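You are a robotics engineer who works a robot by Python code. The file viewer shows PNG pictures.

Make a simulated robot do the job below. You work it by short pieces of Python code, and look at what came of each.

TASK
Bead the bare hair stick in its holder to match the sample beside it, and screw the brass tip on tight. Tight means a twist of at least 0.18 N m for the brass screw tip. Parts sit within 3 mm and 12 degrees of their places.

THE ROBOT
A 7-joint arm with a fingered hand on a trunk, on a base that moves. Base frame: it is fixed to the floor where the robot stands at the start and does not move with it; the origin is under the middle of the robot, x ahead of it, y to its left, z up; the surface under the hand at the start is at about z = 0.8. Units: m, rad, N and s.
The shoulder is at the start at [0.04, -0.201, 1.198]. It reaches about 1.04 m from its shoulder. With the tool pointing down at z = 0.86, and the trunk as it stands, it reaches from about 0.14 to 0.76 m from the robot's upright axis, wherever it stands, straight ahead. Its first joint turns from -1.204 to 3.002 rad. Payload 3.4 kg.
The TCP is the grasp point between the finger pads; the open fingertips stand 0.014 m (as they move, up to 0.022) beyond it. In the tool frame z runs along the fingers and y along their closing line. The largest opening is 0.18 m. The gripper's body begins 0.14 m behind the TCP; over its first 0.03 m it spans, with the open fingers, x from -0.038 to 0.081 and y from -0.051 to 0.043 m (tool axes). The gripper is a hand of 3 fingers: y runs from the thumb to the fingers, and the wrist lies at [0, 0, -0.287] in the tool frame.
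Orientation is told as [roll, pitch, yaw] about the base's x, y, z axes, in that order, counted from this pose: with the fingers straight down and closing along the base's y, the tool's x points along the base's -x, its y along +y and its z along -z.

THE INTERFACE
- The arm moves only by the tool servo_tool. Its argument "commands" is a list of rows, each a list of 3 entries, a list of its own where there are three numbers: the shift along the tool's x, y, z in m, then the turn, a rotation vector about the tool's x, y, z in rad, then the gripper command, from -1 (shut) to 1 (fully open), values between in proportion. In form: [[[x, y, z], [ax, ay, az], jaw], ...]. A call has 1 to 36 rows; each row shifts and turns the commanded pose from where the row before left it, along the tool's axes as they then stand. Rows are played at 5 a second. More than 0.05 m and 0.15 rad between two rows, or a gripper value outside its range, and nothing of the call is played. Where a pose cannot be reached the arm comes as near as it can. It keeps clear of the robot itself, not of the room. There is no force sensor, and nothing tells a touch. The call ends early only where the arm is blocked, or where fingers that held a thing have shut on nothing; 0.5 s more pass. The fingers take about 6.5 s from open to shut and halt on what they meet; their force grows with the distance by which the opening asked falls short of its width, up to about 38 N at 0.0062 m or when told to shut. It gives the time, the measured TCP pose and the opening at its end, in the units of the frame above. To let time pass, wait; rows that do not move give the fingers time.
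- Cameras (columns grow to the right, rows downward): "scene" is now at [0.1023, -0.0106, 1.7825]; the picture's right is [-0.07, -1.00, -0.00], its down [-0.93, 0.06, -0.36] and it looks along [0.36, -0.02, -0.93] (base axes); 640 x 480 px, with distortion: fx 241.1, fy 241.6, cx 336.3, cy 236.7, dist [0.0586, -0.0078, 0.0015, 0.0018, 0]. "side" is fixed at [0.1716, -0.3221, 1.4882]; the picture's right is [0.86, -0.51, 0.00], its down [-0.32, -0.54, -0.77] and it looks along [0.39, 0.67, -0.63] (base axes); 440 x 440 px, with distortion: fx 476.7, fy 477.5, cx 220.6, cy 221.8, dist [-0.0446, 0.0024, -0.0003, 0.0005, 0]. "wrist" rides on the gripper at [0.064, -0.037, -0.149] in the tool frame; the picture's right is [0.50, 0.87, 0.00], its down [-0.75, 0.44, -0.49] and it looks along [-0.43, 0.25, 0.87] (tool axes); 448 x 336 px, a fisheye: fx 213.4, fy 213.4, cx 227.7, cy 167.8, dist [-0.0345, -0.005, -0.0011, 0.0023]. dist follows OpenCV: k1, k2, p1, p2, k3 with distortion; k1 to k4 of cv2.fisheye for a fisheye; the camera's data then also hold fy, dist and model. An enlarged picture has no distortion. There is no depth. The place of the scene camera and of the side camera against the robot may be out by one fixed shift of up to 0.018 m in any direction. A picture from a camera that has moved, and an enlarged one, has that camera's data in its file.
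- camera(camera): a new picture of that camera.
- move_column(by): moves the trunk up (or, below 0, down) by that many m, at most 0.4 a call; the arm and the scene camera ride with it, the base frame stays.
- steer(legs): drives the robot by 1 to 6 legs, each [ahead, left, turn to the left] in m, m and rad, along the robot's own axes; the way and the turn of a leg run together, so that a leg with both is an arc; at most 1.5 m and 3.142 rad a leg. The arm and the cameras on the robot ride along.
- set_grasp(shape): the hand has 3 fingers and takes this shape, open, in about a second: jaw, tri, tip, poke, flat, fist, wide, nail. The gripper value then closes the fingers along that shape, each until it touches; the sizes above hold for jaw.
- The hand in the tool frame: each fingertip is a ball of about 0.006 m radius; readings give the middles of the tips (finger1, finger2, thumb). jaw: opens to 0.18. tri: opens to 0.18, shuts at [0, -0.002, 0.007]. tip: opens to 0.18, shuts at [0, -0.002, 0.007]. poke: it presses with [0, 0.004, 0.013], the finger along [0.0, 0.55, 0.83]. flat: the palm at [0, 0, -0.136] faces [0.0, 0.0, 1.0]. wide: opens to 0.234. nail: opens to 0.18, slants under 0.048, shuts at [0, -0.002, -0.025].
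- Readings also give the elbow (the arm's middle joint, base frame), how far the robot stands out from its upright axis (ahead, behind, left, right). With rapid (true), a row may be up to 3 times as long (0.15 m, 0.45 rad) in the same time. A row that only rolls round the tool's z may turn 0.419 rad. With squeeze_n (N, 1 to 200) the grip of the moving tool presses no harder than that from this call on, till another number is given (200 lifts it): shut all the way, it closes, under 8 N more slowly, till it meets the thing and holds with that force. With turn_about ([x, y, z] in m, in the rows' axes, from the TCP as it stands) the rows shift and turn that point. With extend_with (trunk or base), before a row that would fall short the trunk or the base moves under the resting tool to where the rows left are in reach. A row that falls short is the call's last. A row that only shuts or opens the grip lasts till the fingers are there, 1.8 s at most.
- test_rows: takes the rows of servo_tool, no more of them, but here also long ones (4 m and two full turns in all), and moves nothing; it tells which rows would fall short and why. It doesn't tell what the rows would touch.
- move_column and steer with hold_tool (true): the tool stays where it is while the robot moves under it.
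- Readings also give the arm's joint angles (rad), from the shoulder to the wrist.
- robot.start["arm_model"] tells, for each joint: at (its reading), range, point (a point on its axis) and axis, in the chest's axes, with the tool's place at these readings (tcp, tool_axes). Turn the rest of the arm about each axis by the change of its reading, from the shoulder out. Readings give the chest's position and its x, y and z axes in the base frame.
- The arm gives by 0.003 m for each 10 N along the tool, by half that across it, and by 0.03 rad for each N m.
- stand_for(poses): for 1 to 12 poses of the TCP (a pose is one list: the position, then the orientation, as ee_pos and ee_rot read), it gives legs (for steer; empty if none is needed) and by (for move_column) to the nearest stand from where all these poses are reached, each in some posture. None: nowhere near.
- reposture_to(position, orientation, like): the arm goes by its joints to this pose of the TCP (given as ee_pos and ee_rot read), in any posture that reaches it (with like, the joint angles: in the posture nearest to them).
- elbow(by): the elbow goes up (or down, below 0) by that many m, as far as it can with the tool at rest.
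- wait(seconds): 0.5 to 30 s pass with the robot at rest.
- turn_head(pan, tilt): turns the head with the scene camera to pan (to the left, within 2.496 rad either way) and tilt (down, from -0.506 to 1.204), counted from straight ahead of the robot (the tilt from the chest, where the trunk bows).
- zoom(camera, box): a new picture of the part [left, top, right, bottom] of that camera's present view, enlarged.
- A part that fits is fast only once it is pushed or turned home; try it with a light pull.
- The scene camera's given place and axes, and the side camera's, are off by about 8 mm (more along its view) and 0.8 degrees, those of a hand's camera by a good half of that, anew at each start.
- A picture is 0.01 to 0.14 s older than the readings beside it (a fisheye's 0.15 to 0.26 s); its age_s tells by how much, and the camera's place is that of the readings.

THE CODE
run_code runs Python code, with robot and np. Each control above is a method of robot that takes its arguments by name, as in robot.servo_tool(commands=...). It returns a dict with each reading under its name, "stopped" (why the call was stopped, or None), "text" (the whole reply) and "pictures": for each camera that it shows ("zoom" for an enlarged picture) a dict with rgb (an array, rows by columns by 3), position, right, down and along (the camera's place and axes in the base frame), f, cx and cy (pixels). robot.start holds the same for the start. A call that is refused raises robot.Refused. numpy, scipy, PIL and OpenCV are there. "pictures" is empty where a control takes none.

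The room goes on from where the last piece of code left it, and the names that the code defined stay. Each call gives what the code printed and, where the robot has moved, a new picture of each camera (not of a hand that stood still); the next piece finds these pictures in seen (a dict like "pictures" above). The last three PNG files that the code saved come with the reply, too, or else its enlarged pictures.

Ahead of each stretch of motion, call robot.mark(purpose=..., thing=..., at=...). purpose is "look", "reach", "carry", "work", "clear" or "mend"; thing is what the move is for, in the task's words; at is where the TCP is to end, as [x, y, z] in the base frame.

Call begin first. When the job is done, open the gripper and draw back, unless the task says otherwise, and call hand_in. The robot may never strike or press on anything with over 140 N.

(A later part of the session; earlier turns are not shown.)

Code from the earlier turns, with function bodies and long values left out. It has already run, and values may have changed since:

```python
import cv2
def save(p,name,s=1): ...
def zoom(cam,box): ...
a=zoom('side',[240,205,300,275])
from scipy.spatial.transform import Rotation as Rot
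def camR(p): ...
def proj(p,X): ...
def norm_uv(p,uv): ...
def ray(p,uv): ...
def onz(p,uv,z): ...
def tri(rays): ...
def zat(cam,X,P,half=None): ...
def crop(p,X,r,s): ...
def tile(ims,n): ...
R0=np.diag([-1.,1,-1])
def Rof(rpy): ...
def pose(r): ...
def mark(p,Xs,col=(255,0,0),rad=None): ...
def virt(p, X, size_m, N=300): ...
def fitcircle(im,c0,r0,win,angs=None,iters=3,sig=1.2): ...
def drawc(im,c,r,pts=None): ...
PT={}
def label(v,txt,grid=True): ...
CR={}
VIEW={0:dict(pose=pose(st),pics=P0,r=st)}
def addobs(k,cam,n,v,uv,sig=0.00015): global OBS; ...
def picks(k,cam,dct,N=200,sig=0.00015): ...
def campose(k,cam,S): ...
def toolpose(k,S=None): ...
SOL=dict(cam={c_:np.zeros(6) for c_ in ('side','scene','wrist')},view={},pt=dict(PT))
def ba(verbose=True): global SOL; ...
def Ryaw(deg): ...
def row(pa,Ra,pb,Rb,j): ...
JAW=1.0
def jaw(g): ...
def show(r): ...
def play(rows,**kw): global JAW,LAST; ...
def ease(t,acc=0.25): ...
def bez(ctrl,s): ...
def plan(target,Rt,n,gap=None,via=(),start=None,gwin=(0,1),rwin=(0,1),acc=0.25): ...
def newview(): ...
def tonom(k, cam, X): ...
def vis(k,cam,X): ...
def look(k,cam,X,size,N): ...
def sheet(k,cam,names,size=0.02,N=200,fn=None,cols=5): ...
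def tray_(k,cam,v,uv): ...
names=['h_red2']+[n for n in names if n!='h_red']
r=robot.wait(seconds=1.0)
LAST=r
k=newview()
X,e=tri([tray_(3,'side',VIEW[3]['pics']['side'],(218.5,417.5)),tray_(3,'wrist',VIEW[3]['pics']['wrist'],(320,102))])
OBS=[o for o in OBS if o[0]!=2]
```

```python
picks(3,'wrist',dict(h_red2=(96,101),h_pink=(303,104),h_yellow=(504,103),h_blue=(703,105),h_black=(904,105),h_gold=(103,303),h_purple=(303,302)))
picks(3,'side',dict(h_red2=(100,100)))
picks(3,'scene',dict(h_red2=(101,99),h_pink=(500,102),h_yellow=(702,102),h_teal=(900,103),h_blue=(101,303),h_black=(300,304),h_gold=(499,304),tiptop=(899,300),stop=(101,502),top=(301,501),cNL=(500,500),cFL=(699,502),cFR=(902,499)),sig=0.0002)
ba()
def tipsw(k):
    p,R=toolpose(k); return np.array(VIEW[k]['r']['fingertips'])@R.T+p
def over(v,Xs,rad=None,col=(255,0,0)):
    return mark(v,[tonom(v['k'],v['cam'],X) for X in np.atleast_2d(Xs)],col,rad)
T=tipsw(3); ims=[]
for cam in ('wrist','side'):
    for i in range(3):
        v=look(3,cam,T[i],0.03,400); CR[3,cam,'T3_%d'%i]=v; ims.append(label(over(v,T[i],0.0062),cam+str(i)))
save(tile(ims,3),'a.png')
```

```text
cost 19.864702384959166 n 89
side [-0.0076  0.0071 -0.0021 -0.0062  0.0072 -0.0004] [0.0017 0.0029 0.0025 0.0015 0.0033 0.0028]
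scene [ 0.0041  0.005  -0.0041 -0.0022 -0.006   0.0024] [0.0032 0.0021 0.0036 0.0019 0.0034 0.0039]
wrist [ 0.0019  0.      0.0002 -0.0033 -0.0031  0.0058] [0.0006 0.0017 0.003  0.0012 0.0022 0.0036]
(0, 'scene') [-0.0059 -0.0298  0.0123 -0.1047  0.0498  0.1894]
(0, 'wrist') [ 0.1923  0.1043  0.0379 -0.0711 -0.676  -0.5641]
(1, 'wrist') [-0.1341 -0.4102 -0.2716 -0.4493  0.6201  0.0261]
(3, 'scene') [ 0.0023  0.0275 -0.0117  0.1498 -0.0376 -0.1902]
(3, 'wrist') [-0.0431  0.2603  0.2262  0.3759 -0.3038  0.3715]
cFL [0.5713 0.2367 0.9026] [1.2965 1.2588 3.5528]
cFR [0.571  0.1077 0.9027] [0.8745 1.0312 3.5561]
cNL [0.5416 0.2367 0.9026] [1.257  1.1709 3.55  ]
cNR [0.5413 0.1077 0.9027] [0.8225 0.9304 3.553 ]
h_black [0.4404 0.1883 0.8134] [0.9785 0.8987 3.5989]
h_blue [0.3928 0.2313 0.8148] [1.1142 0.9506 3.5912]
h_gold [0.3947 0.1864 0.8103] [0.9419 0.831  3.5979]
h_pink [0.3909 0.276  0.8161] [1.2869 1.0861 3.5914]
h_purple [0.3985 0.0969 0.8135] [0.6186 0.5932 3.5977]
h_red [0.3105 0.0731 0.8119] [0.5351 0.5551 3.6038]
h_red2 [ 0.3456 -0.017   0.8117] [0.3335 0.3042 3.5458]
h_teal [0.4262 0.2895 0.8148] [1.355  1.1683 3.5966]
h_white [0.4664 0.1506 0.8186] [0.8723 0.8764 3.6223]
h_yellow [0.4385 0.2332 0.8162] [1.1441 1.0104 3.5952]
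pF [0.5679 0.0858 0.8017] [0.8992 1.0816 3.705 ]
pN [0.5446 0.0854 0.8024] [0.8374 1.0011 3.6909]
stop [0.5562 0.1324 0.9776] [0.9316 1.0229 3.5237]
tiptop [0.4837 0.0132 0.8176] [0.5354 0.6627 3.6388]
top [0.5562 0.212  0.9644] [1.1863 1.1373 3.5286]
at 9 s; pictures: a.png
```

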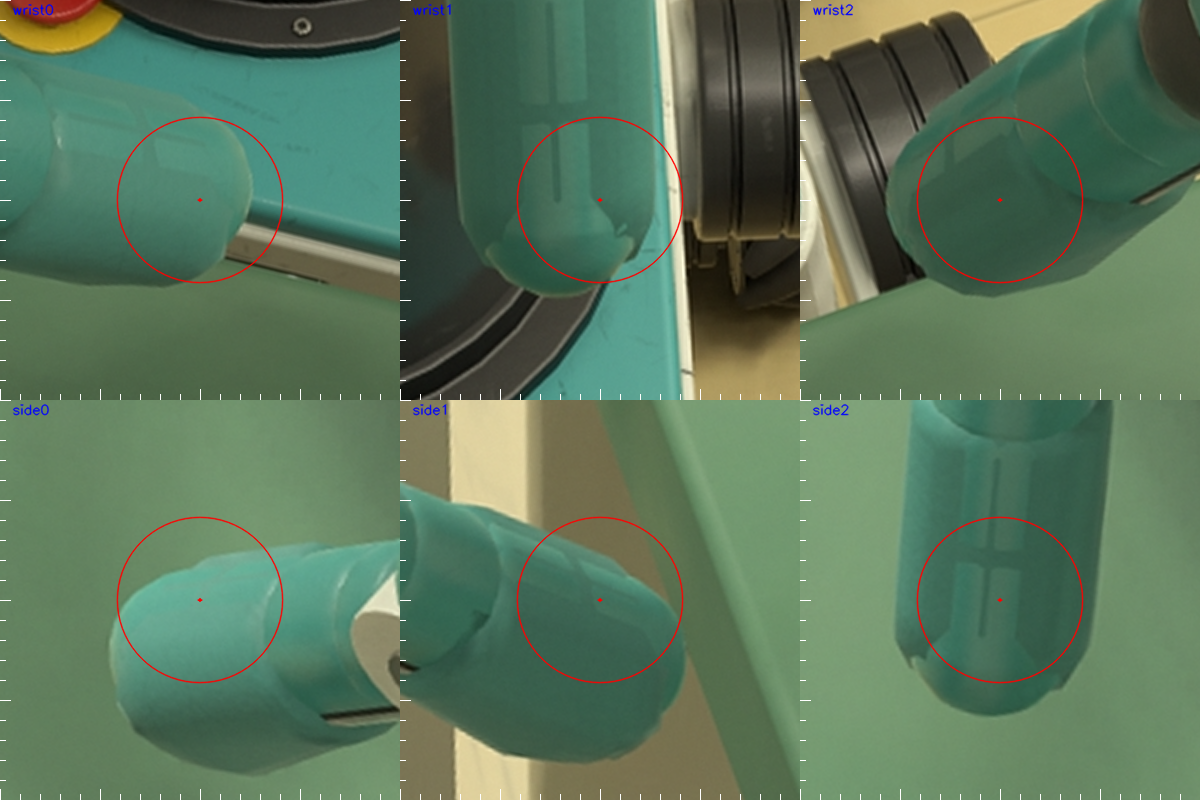

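```python
for k in VIEW:
    p,R=VIEW[k]['pose']; w=VIEW[k]['pics']['wrist']
    print(k,R.T@(w['position']-p), Rot.from_matrix(R.T@camR(w)).as_rotvec(), VIEW[k]['pics']['scene']['position'],VIEW[k]['pics']['scene']['along'])
AM=robot.start['arm_model']
def fk(q,r=None,full=False):
    T=np.eye(4); pts=[]
    for i in range(7):
        a=np.array(AM['axis'][i]);a/=np.linalg.norm(a); pt=np.array(AM['point'][i]); pts.append(T[:3,:3]@pt+T[:3,3])
        Rj=Rot.from_rotvec(a*(q[i]-AM['at'][i])).as_matrix(); M=np.eye(4);M[:3,:3]=Rj;M[:3,3]=pt-Rj@pt; T=T@M
    p=T[:3,:3]@AM['tcp']+T[:3,3]; R=T[:3,:3]@np.array(AM['tool_axes']).T
    r=r or LAST; C=np.array(r['chest axes']).T; c=np.array(r['chest position'])
    if full: return C@p+c,C@R,np.array(pts)@C.T+c
    return C@p+c,C@R
for k in VIEW:
    r=VIEW[k]['r']; p,R=fk(r['joint angles'],r); print(k,p-VIEW[k]['pose'][0],Rot.from_matrix(R@VIEW[k]['pose'][1].T).as_rotvec())
```

```text
0 [ 0.065  -0.0368 -0.1482] [-0.4675 -0.2717  1.0239] [ 0.1023 -0.0106  1.7825] [ 0.3584 -0.0203 -0.9334]
1 [ 0.0643 -0.036  -0.1484] [-0.4657 -0.2714  1.0241] [ 0.1024 -0.0092  1.7819] [ 0.3585 -0.021  -0.9333]
2 [ 0.0633 -0.0346 -0.1485] [-0.4678 -0.2673  1.0228] [ 0.1024 -0.0082  1.7818] [ 0.3586 -0.0215 -0.9332]
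3 [ 0.0633 -0.0347 -0.1485] [-0.4684 -0.2672  1.0237] [ 0.1024 -0.0081  1.7818] [ 0.3586 -0.0216 -0.9332]
0 [-0.0042  0.0042  0.0024] [-0.0056 -0.0033 -0.001 ]
1 [-0.0034  0.0037  0.0026] [-0.0019 -0.0054 -0.002 ]
2 [-0.0024  0.0004  0.0009] [-0.0052 -0.0065  0.0005]
3 [-0.0031  0.001   0.0008] [-0.0042 -0.0035 -0.0015]
at 9 s; pictures: none, as the robot has not moved
```

```python
th=np.arcsin(0.494)
u=np.array([np.cos(np.radians(-30)),np.sin(np.radians(-30)),0])
al=-u*np.sin(th)+np.array([0,0,np.cos(th)]); rt=np.array([0.5,np.sqrt(3)/2,0]); dn=np.cross(al,rt)
RM=np.array([rt,dn,al]).T; PM=np.array([0.064,-0.037,-0.149]); print(RM.T)
def tool_from_cam(w):
    R=camR(w)@RM.T; return np.array(w['position'])-R@PM,R
def rpy(R): return Rot.from_matrix(R@R0.T).as_euler('xyz')
for k in VIEW:
    p,R=tool_from_cam(VIEW[k]['pics']['wrist']); print(k,p,rpy(R),' reading',VIEW[k]['r']['ee_pos'],VIEW[k]['r']['ee_rot'], (VIEW[k]['r']['ee_pos']-p)*1000)
```

```text
[[ 0.5     0.866   0.    ]
 [-0.753   0.4347 -0.494 ]
 [-0.4278  0.247   0.8695]]
0 [ 0.467  -0.0847  1.1391] [ 0.001   0.0024 -0.0003]  reading [0.4678, -0.0846, 1.1399] [0.002, 0.003, 0.001] [0.842  0.0761 0.8157]
1 [0.3652 0.016  1.0152] [-0.0033  0.0065  1.4775]  reading [0.3658, 0.0162, 1.0159] [-0.001, 0.006, 1.479] [0.5785 0.237  0.731 ]
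2 [0.3084 0.0736 0.8559] [ 0.     -0.0034  2.6239]  reading [0.31, 0.0757, 0.8565] [-0.001, -0.006, 2.623] [1.5689 2.1246 0.5791]
3 [0.3084 0.0737 0.8555] [-0.0003 -0.0035  2.6231]  reading [0.3099, 0.0757, 0.8561] [-0.002, -0.006, 2.623] [1.549  2.0167 0.5892]
at 9 s; pictures: none, as the robot has not moved
```

```python
for k in VIEW: VIEW[k]['pose']=tool_from_cam(VIEW[k]['pics']['wrist'])
def newview():
    k=max(VIEW)+1
    pics={}
    for c_ in ('side','scene','wrist'):
        r=robot.camera(camera=c_); pics[c_]=r['pictures'][c_]
    VIEW[k]=dict(pose=tool_from_cam(pics['wrist']),pics=pics,r=LAST)
    print('view',k,'tool',VIEW[k]['pose'][0],rpy(VIEW[k]['pose'][1])); return k
def cur(): return VIEW[max(VIEW)]['pose']
ba(False)
T=tipsw(3); ims=[]
for cam in ('wrist','side'):
    for i in range(3):
        v=look(3,cam,T[i],0.03,400); CR[3,cam,'T3_%d'%i]=v; ims.append(label(over(v,T[i],0.0062),cam+str(i)))
save(tile(ims,3),'a.png')
p,R=cur()
v=look(3,'side',p+[0,0,0.01],0.14,1000); save(v,'b.png'); vs=v
v=look(3,'wrist',p+[0,0,0.0],0.16,1000); save(v,'c.png'); vw=v
```

```text
at 9 s; pictures: a.png, b.png, c.png
```

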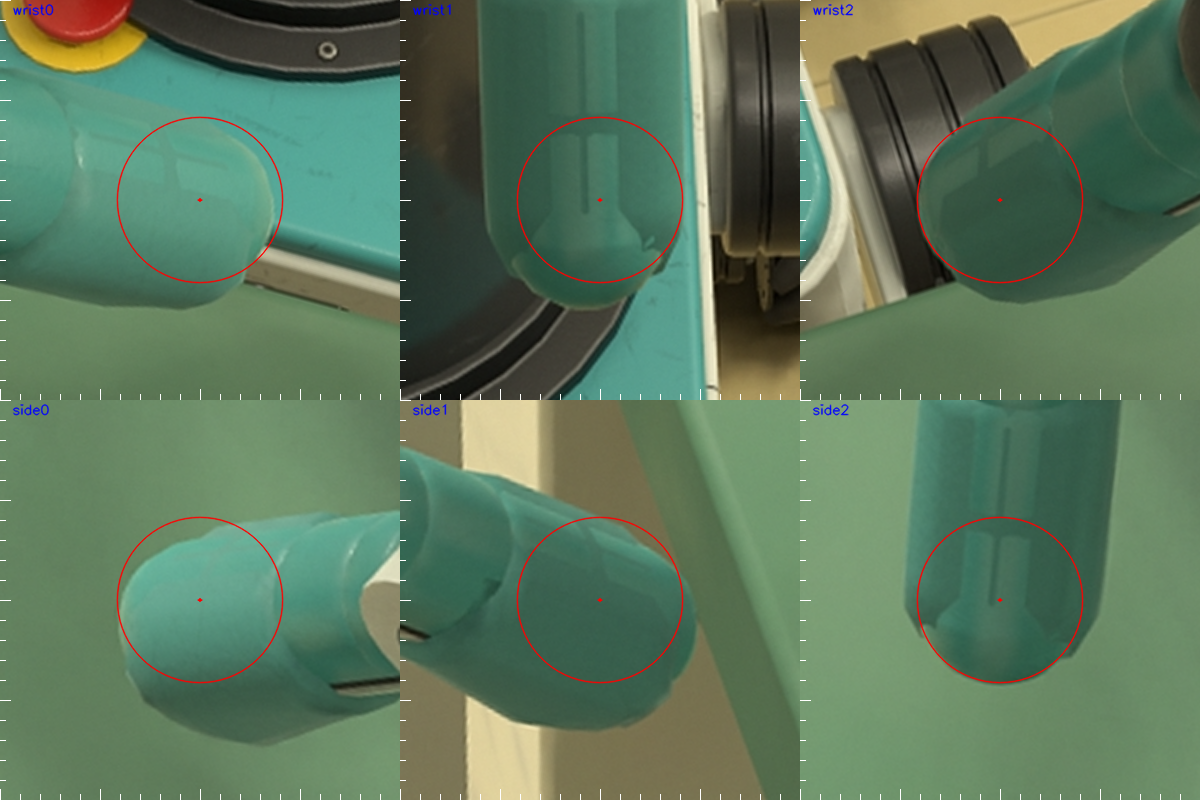

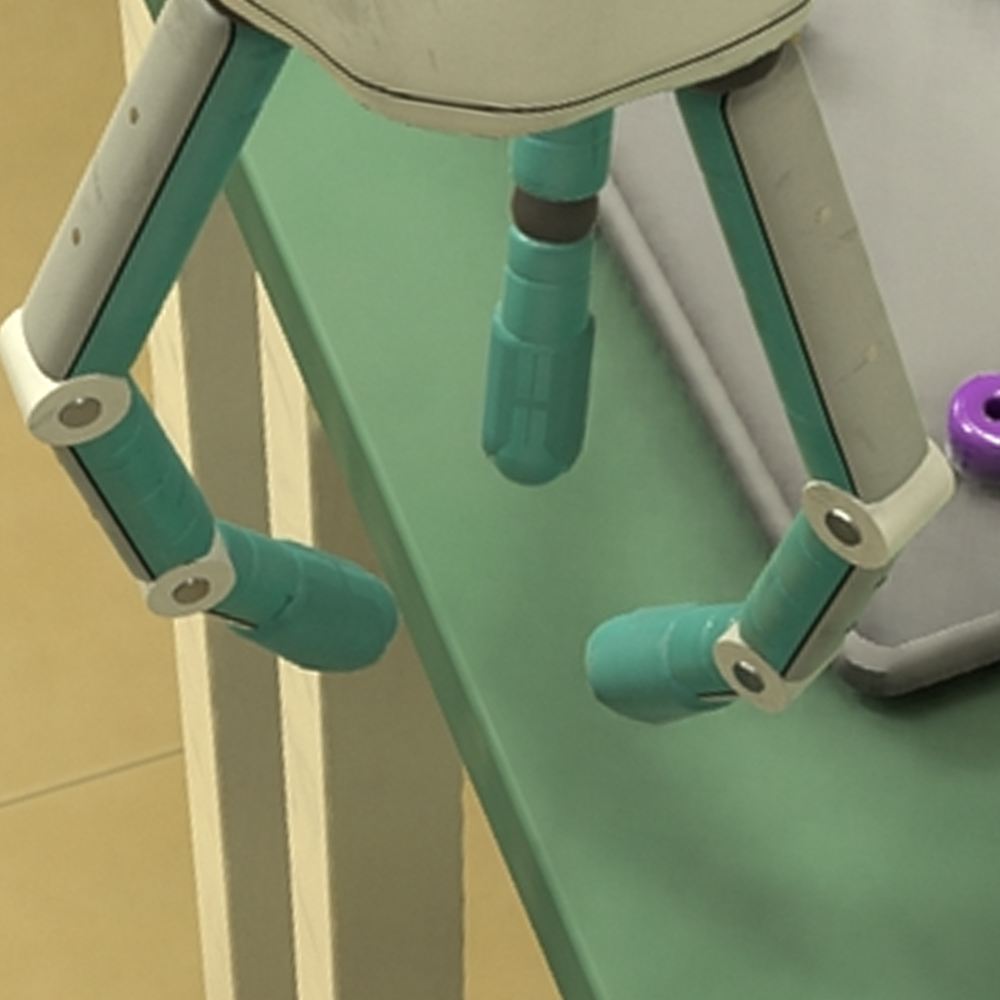

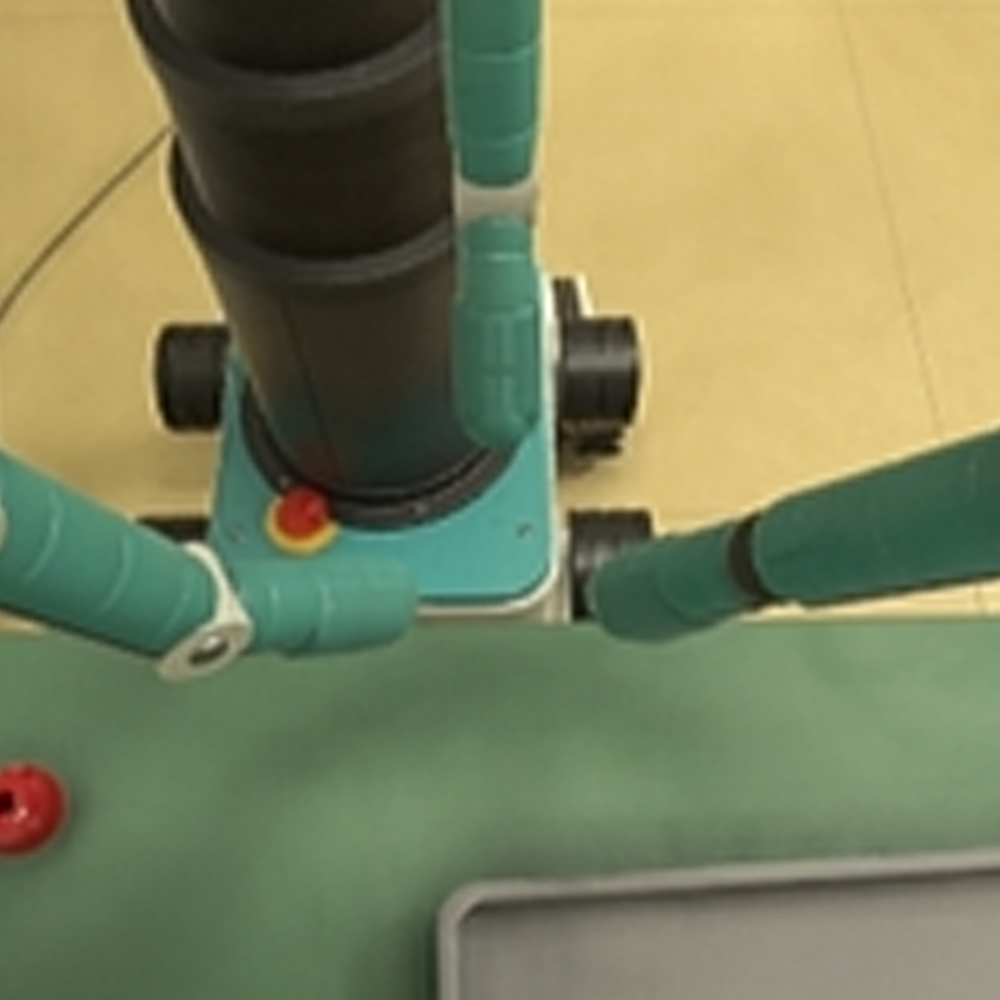

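```python
ft=np.array(VIEW[3]['r']['fingertips'])
for i in range(3): PT['T3_%d'%i]=ft[i].copy()
picks(3,'wrist',dict(T3_0=(193,205),T3_1=(586,229),T3_2=(999,203)),N=400,sig=0.0004)
picks(3,'side',dict(T3_0=(200,618),T3_1=(616,622),T3_2=(996,605)),N=400,sig=0.0004)
EXTRA=[lambda S,ft=ft: np.concatenate([(S['pt']['T3_%d'%i]-ft[i])/0.0007 for i in range(3)])]
SIGP,SIGR=0.00015,0.0004
ba()
```

```text
cost 30.815130585537613 n 95
side [-0.008   0.0055 -0.0039 -0.0062  0.0082  0.001 ] [0.0014 0.0011 0.0012 0.0013 0.0023 0.0018]
scene [ 0.0042  0.0041 -0.0068 -0.0024 -0.0061  0.0041] [0.0028 0.0016 0.0017 0.0016 0.0029 0.0025]
wrist [ 0.0016  0.0009 -0.0016 -0.0035 -0.0034  0.0077] [0.0004 0.0004 0.0007 0.0008 0.0015 0.0023]
(0, 'scene') [-0.0075 -0.0122 -0.0023 -0.0932  0.0559  0.0858]
(0, 'wrist') [ 0.1835  0.0346  0.0164 -0.1001 -0.4547 -0.3204]
(1, 'wrist') [-0.2447 -0.3964 -0.2274 -0.3824  0.4503  0.0902]
(3, 'scene') [ 0.0066  0.0116  0.0028  0.1013 -0.0538 -0.0876]
(3, 'wrist') [ 0.0357  0.2824  0.1971  0.2325 -0.1417  0.1852]
T3_0 [0.0206 0.011  0.007 ] [0.3454 0.36   0.5669]
T3_1 [-0.0188  0.0105  0.0073] [0.4193 0.3967 0.5887]
T3_2 [ 0.0007 -0.0233  0.0086] [0.4001 0.4068 0.5998]
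cFL [0.572  0.2367 0.9041] [0.8212 0.8777 0.7468]
cFR [0.5715 0.1076 0.9042] [0.5683 0.6986 0.7534]
cNL [0.5423 0.2368 0.9042] [0.793  0.8203 0.7424]
cNR [0.5418 0.1076 0.9042] [0.5315 0.6373 0.7545]
h_black [0.4409 0.1886 0.8149] [0.6143 0.639  0.7423]
h_blue [0.3933 0.2317 0.8163] [0.7029 0.6851 0.7492]
h_gold [0.3951 0.1868 0.8118] [0.5907 0.597  0.7613]
h_pink [0.3914 0.2765 0.8175] [0.8151 0.7819 0.7439]
h_purple [0.3987 0.0971 0.8149] [0.3789 0.4155 0.7273]
h_red [0.3105 0.0735 0.8133] [0.3329 0.396  0.7503]
h_red2 [ 0.3455 -0.0169  0.8134] [0.214  0.2105 0.6586]
h_teal [0.4269 0.2899 0.8163] [0.8604 0.846  0.7653]
h_white [0.4669 0.1507 0.82  ] [0.5526 0.6337 0.833 ]
h_yellow [0.4391 0.2336 0.8176] [0.721  0.7272 0.7541]
pF [0.5683 0.0857 0.803 ] [0.62   0.7635 1.0136]
pN [0.5451 0.0853 0.8038] [0.5698 0.7097 0.9857]
stop [0.5567 0.1323 0.9793] [0.6121 0.7168 0.7922]
tiptop [0.4839 0.0132 0.8189] [0.3586 0.4489 0.8323]
top [0.5569 0.212  0.966 ] [0.7564 0.8003 0.7928]
at 9 s; pictures: none, as the robot has not moved
```

```python
def tproj(v,X): return proj(v,np.array([tonom(v['k'],v['cam'],x) for x in np.atleast_2d(X)]))
def rings(v,c,lst,col=(255,0,255),axis=(0,0,1)):
    im=np.ascontiguousarray(v['rgb'].copy()); an=np.linspace(0,2*np.pi,49)
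    for z,r in lst:
        uv=tproj(v,np.c_[c[0]+r*np.cos(an),c[1]+r*np.sin(an),np.full(49,z)])
        for x,y in uv: cv2.circle(im,(int(x*16),int(y*16)),12,col,-1,cv2.LINE_AA,4)
    q=dict(v);q['rgb']=im;return q
def scale(v,c,z0,z1,step=0.002):
    im=np.ascontiguousarray(v['rgb'].copy())
    for z in np.arange(z0,z1+1e-6,step):
        x,y=tproj(v,[c[0],c[1],z])[0]; cv2.line(im,(int(x-4),int(round(y))),(int(x+4),int(round(y))),(0,0,255),1)
        cv2.putText(im,'%d'%round(z*1000),(int(x+6),int(y+4)),cv2.FONT_HERSHEY_SIMPLEX,0.35,(0,0,255),1,cv2.LINE_AA)
    q=dict(v);q['rgb']=im;return q
def relook(k,cam,src,X,size,N):
    v=virt(src,tonom(k,cam,X),size,N); v['k']=k;v['cam']=cam; return v
P=SOL['pt']; ims=[]
for n,lst in (('h_red',[(0.807,0.008)]),('h_gold',[(0.8113,0.0068),(0.8052,0.0068)]),('h_white',[(0.8124,0.009)]),('h_teal',[(0.8128,0.008),(0.8082,0.008)]),('tiptop',[(0.800,0.008),(0.808,0.008)])):
    v=relook(0,'side',CR[0,'side',n]['src'],P[n]-[0,0,0.007],0.03,400)
    ims.append(label(scale(rings(v,P[n],lst),P[n],0.80,0.82),n))
save(tile(ims,3),'a.png')
v=relook(0,'side',a,P['stop']-[0,0,0.038],0.08,900); 
save(scale(rings(v,P['stop'],[(0.9042,0.0055),(0.9082,0.0055),(0.9604,0.008),(0.9684,0.008)]),P['stop'],0.904,0.98),'b.png')
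v=relook(0,'side',a,P['top']-[0,0,0.03],0.07,900); 
save(scale(rings(v,P['top'],[(0.9042,0.0055),(0.9082,0.0055)]),P['top'],0.904,0.97),'c.png')
```

```text
at 9 s; pictures: a.png, b.png, c.png
```

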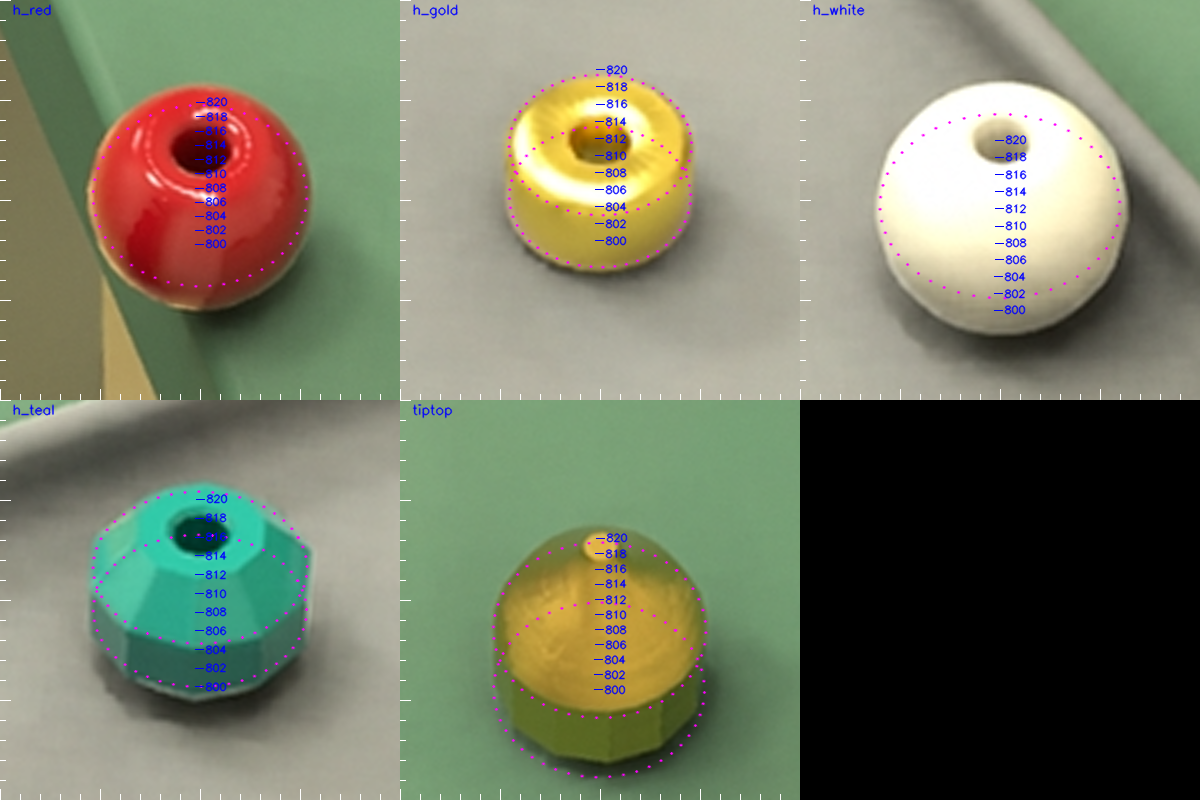

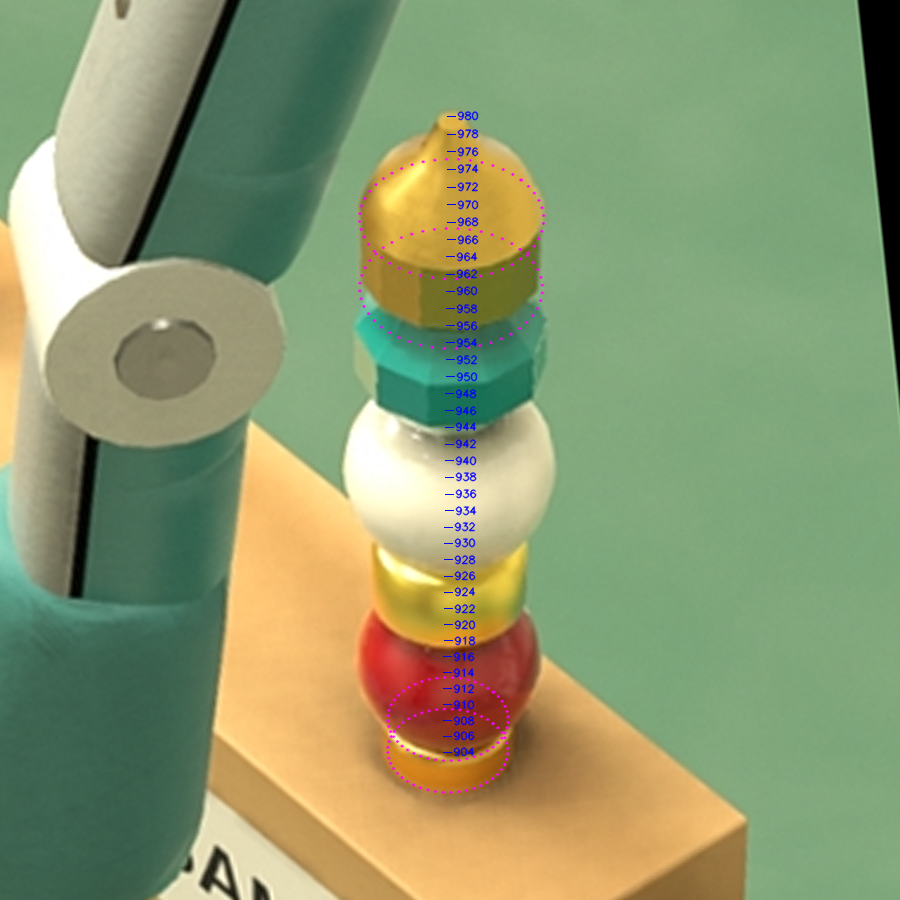

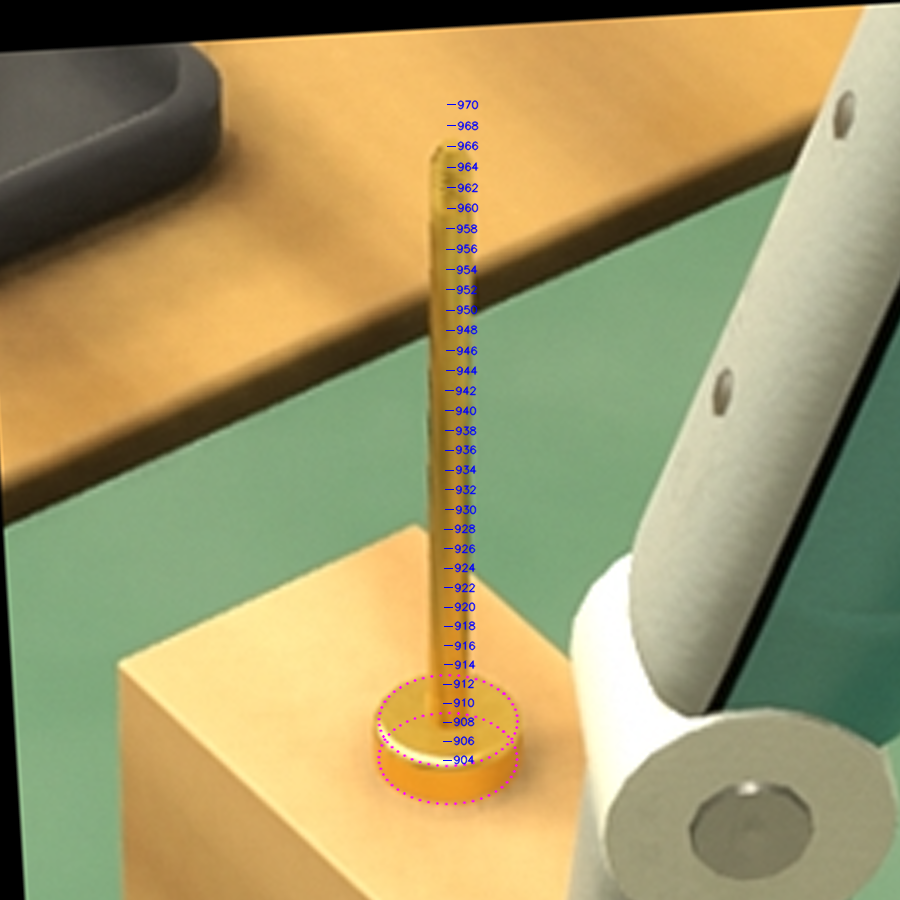

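```python
p,R=toolpose(3)
def onplane(o,d,p0,n): return o+d*((p0-o)@n)/(d@n)
for nm,az,uvs in (('f2',150,[(190,592),(80,411)]),('f1',30,[(746,676),(842,528)])):
    e=R@np.array([np.cos(np.radians(az)),np.sin(np.radians(az)),0]); n=np.cross(e,R[:,2])
    for uv in uvs:
        o,d=tray_(3,'side',vs,uv); n_=n*np.sign((o-p)@n); X=onplane(o,d,p+n_*0.008,n_); print(nm,'radial',(X-p)@e,'z',(X-p)@R[:,2])
X=np.array([0.37,-0.07,0.81])
v1=look(3,'wrist',X,0.1,600); v2=look(3,'scene',X,0.1,600)
save(tile([label(v1,'w'),label(v2,'s')],2),'a.png')
v3=look(3,'side',P['h_white']+[0.005,-0.01,-0.01],0.06,600); v4=look(3,'side',[0.48,0.065,0.806],0.06,600); v5=look(3,'wrist',[0.365,0.06,0.806],0.06,600);v6=look(3,'side',[0.365,0.06,0.806],0.06,600)
save(tile([label(v,'') for v in (v3,v4,v5,v6)],2),'b.png')
```

```text
f2 radial 0.04779745842613763 z -0.024262722754346027
f2 radial 0.060473460936945354 z -0.07291649396739212
f1 radial 0.0494953385838261 z -0.024999383276328207
f1 radial 0.06218285571370627 z -0.07254902781933859
at 9 s; pictures: a.png, b.png
```

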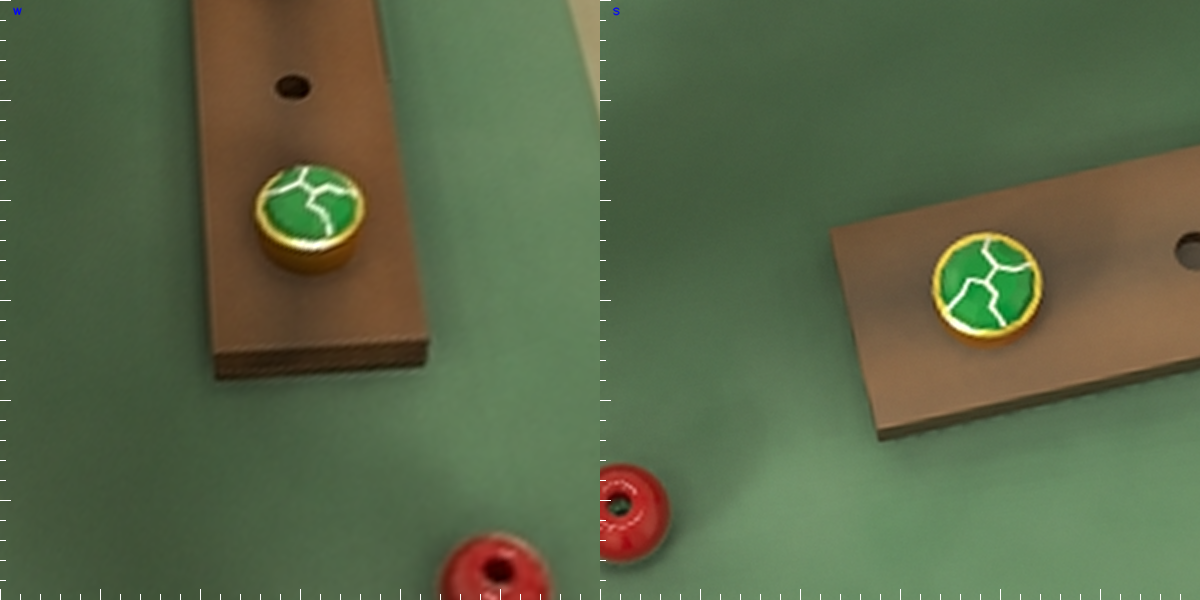

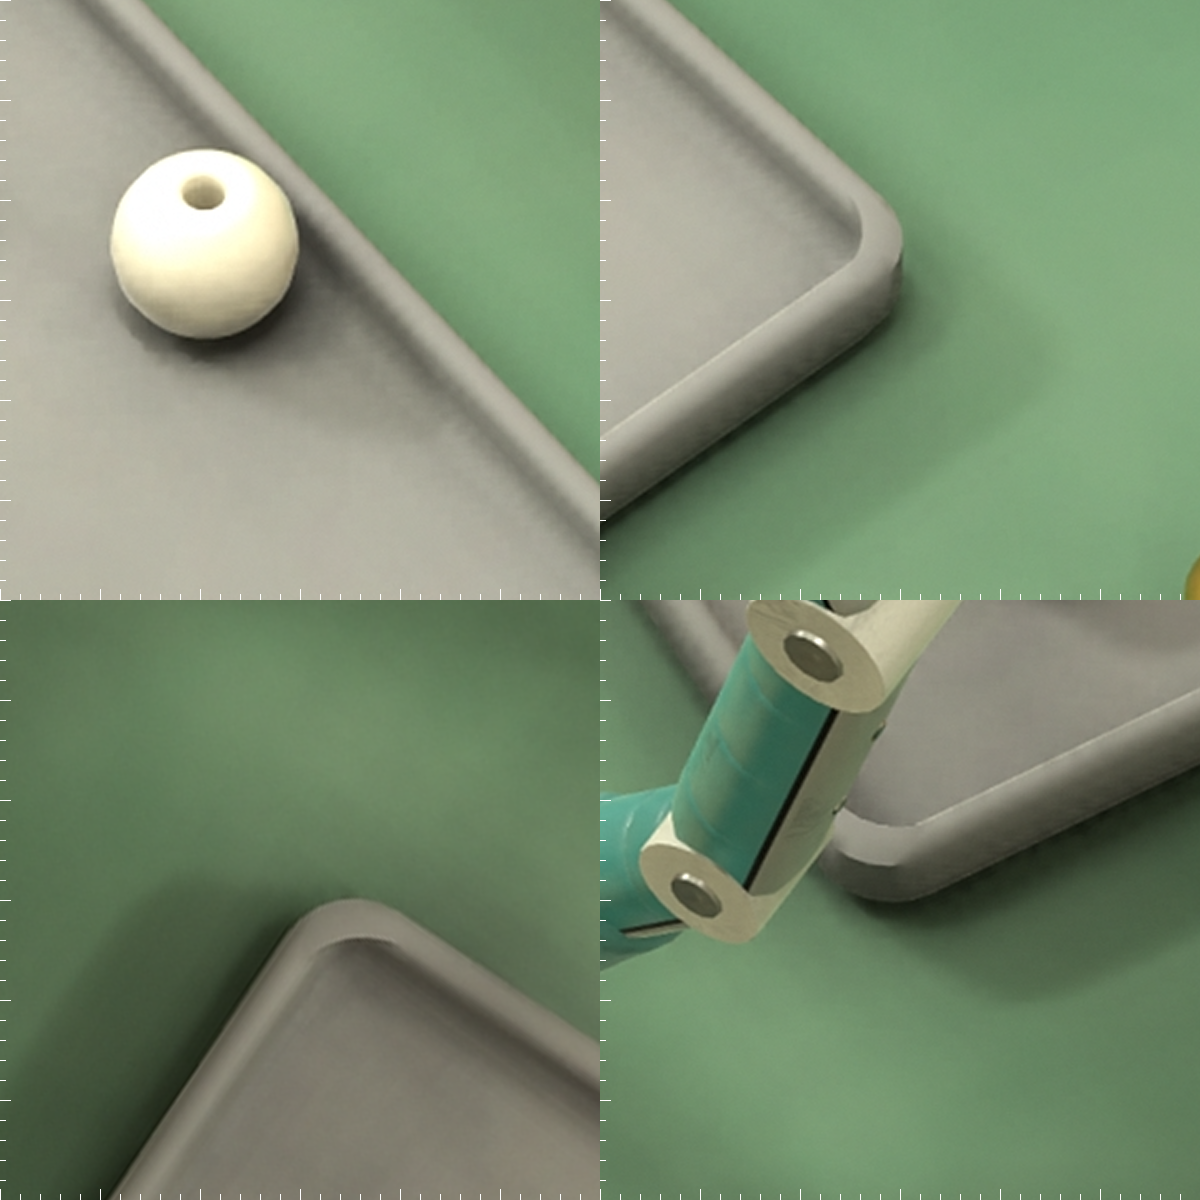

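```python
def still(n,j=None): return [[[0,0,0],[0,0,0],JAW if j is None else j] for _ in range(n)]
def go(target,Rt,n,gap=None,via=(),hold=1,sq=None,**kw):
    rows,_=plan(np.array(target,float),Rt,n,gap=gap,via=via,start=cur(),**kw)
    rows+=still(hold,rows[-1][2])
    r=play(rows,**({} if sq is None else dict(squeeze_n=sq))); k=newview(); print('err mm',(cur()[0]-target)*1000,'rot',Rot.from_matrix(cur()[1]@Rt.T).as_rotvec()); return k
robot.mark(purpose='reach',thing='red bead',at=[0.3455,-0.0169,0.815])
k=go([0.3455,-0.0169,0.821],Ryaw(140),9,gap=0.030,via=[[0.3455,-0.0169,0.862],[0.3455,-0.0169,0.855]])
def handviews(k,size=0.06,N=600,cams=('wrist','side'),fn='a.png',extra=None,dz=-0.007):
    p,R=toolpose(k); ims=[]; out={}
    for cam in cams:
        v=look(k,cam,p+[0,0,dz],size,N); out[cam]=v
        w=over(v,tipsw(k),0.006)
        if extra is not None: w=over(w,extra,col=(0,0,255))
        ims.append(label(w,cam))
    save(tile(ims,len(cams)),fn); return out
hv=handviews(k,extra=SOL['pt']['h_red2'])
sheet(k,'wrist',names)
```

```text
t 11.5 stopped None pos [0.345, -0.0168, 0.8214] rot [0.001, 0.001, 2.443] gap 0.0293
  tips [[0.0183, 0.0115, 0.0072], [-0.0186, 0.0109, 0.0068], [0.0007, -0.0206, 0.0081]] q [1.531, 0.518, -1.703, 2.103, -1.752, 1.463, 0.73] elbow [0.3908, -0.3641, 1.1572] chest [0.0239, -0.003, 1.1991]
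view 4 tool [ 0.344  -0.0165  0.8211] [0.0004 0.0017 2.4429]
err mm [-1.5437  0.4316  0.1049] rot [-0.0014 -0.0011 -0.0006]
at 11 s; pictures: scene, wrist, side, a.png, wrist.png
```

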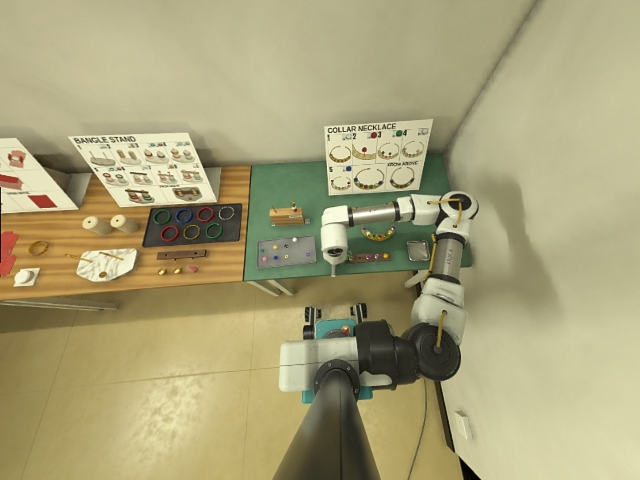

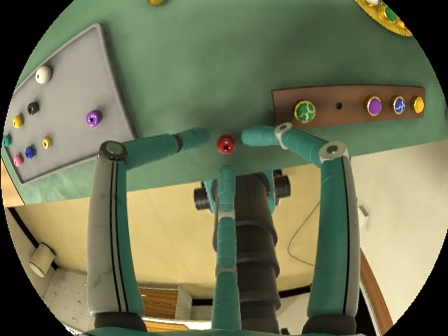

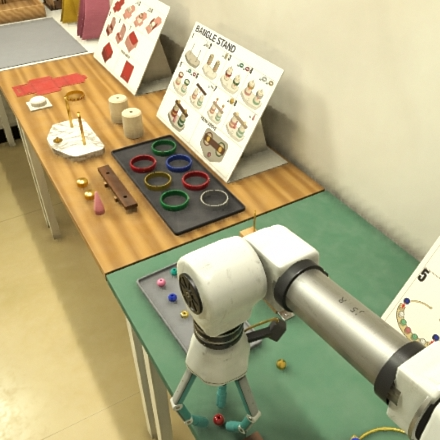

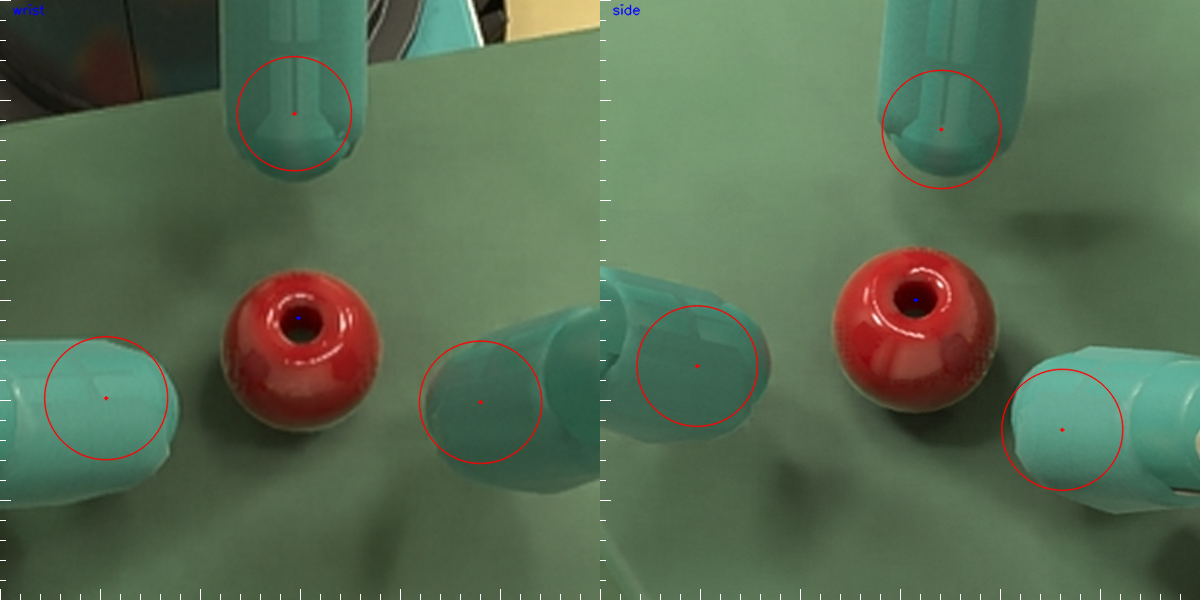

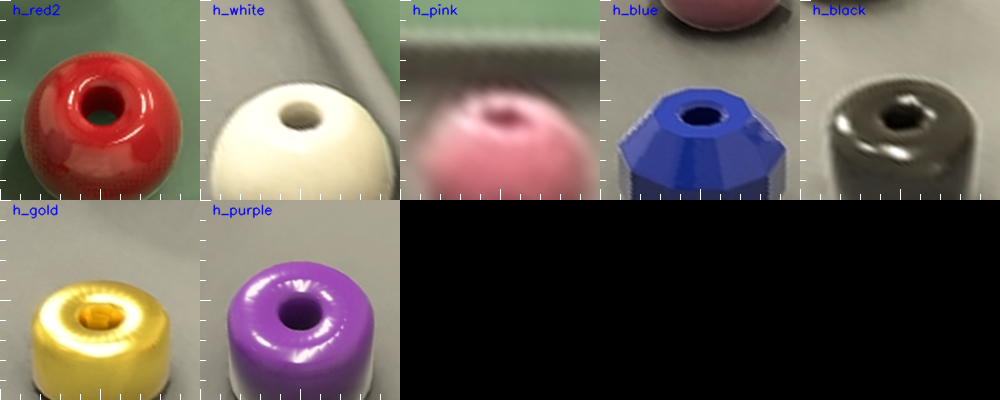

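```python
p,R=cur()
rows,_=plan(np.array([0.3450,-0.0169,0.8148]),Ryaw(140),3,gap=0.024,start=cur())
rows+=still(1,rows[-1][2])+still(1,-1)
r=play(rows,squeeze_n=6); k=newview(); hv=handviews(k,extra=SOL['pt']['h_red2']); print(r['text'])
```

```text
t 13.6 stopped None pos [0.3477, -0.017, 0.8147] rot [0.001, 0.001, 2.443] gap 0.0144
  tips [[0.0104, 0.0063, 0.0077], [-0.0102, 0.0055, 0.007], [-0.0002, -0.013, 0.0071]] q [1.52, 0.52, -1.712, 2.098, -1.766, 1.456, 0.724] elbow [0.3865, -0.3665, 1.152] chest [0.0239, -0.003, 1.1991]
view 5 tool [ 0.3455 -0.0168  0.8141] [-0.0007  0.0042  2.443 ]
time: 13.6
ee_pos: [0.3477, -0.017, 0.8147]
ee_rot: [0.001, 0.001, 2.443]
finger_gap: 0.0144
shape: jaw
fingertips: [[0.0104, 0.0063, 0.0077], [-0.0102, 0.0055, 0.007], [-0.0002, -0.013, 0.0071]]
joint angles: [1.52, 0.52, -1.712, 2.098, -1.766, 1.456, 0.724]
elbow: [0.3865, -0.3665, 1.152]
joints allow a turn about the tool's z of: [2.269, -3.665]
trunk travel left (down, up): [-0.305, 0.237]
robot x, y, heading: [0.0018, -0.0005, -0.006]
stands out: [0.478, 0.255, 0.237, 0.436]
chest position: [0.0239, -0.003, 1.1991]
chest axes: [[0.9975, 0.0002, -0.0704], [0.0, 1.0, 0.0031], [0.0704, -0.0031, 0.9975]]
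head pan, tilt: [-0.065, 1.201]
at 14 s; pictures: scene, wrist, side, a.png
```

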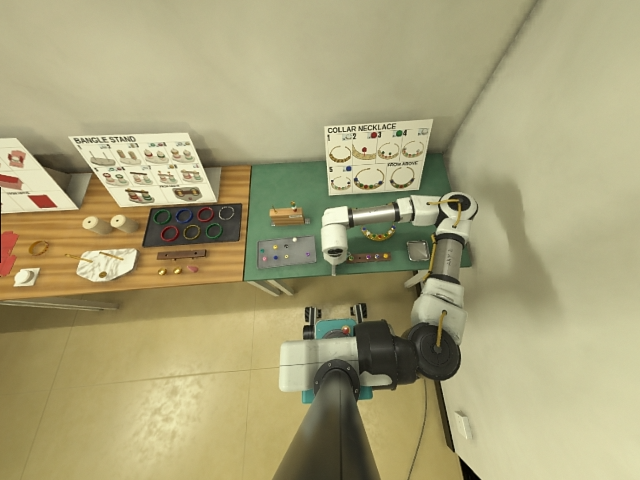

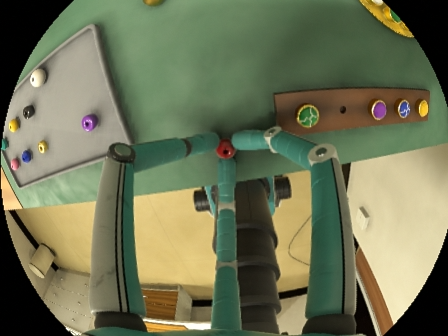

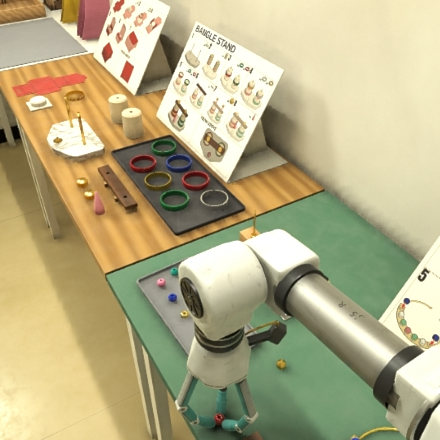

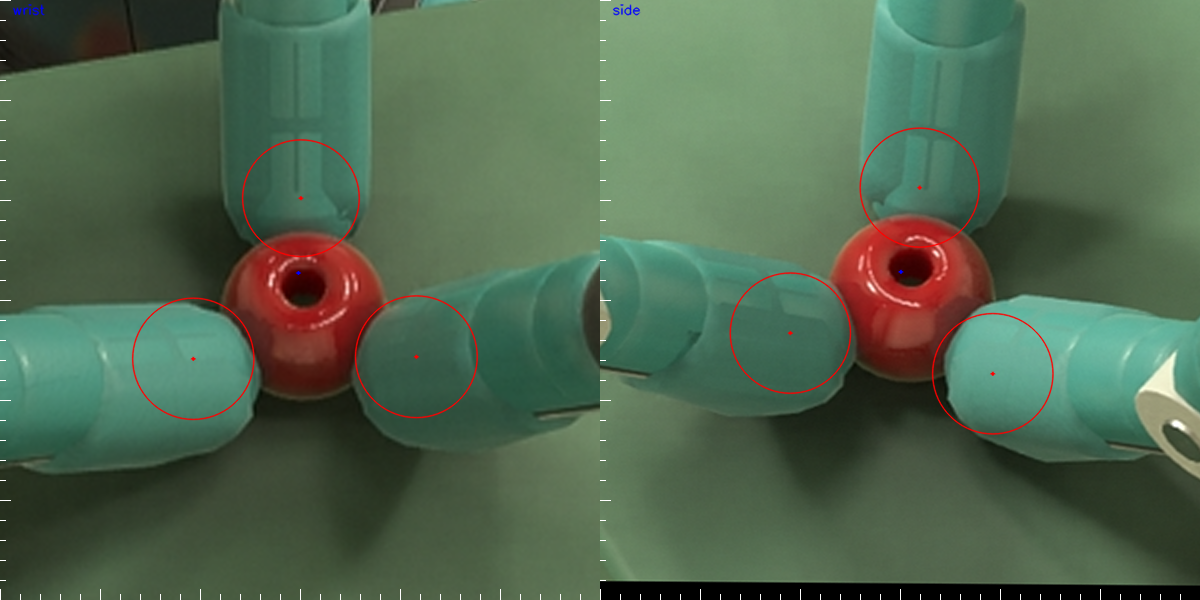

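```python
S=SOL['pt']['top'].copy()
robot.mark(purpose='carry',thing='red bead',at=[float(S[0]),float(S[1]),0.924])
p,R=cur()
k=go([S[0],S[1],0.990],Ryaw(140),20,via=[p+[0,0,0.16],[S[0]-0.08,S[1]-0.06,1.04],[S[0],S[1],1.04]],hold=2)
hv=handviews(k,cams=('wrist','side','scene'),extra=S,dz=-0.012,N=500,size=0.05)
sheet(k,'wrist',names)
```

```text
t 18.1 stopped None pos [0.5597, 0.211, 0.9917] rot [-0.008, 0.0, 2.443] gap 0.0148
  tips [[0.0101, 0.006, 0.007], [-0.012, 0.0051, 0.0071], [-0.0002, -0.013, 0.0071]] q [1.773, -0.136, -1.539, 0.929, -1.477, 1.651, 0.199] elbow [0.4139, -0.1157, 1.2459] chest [0.0257, -0.0022, 1.1968]
view 6 tool [0.559  0.2117 0.9913] [-0.0087 -0.0006  2.4413]
err mm [ 2.0517 -0.2672  1.318 ] rot [ 0.0071 -0.0052 -0.0022]
at 18 s; pictures: scene, wrist, side, a.png, wrist.png
```

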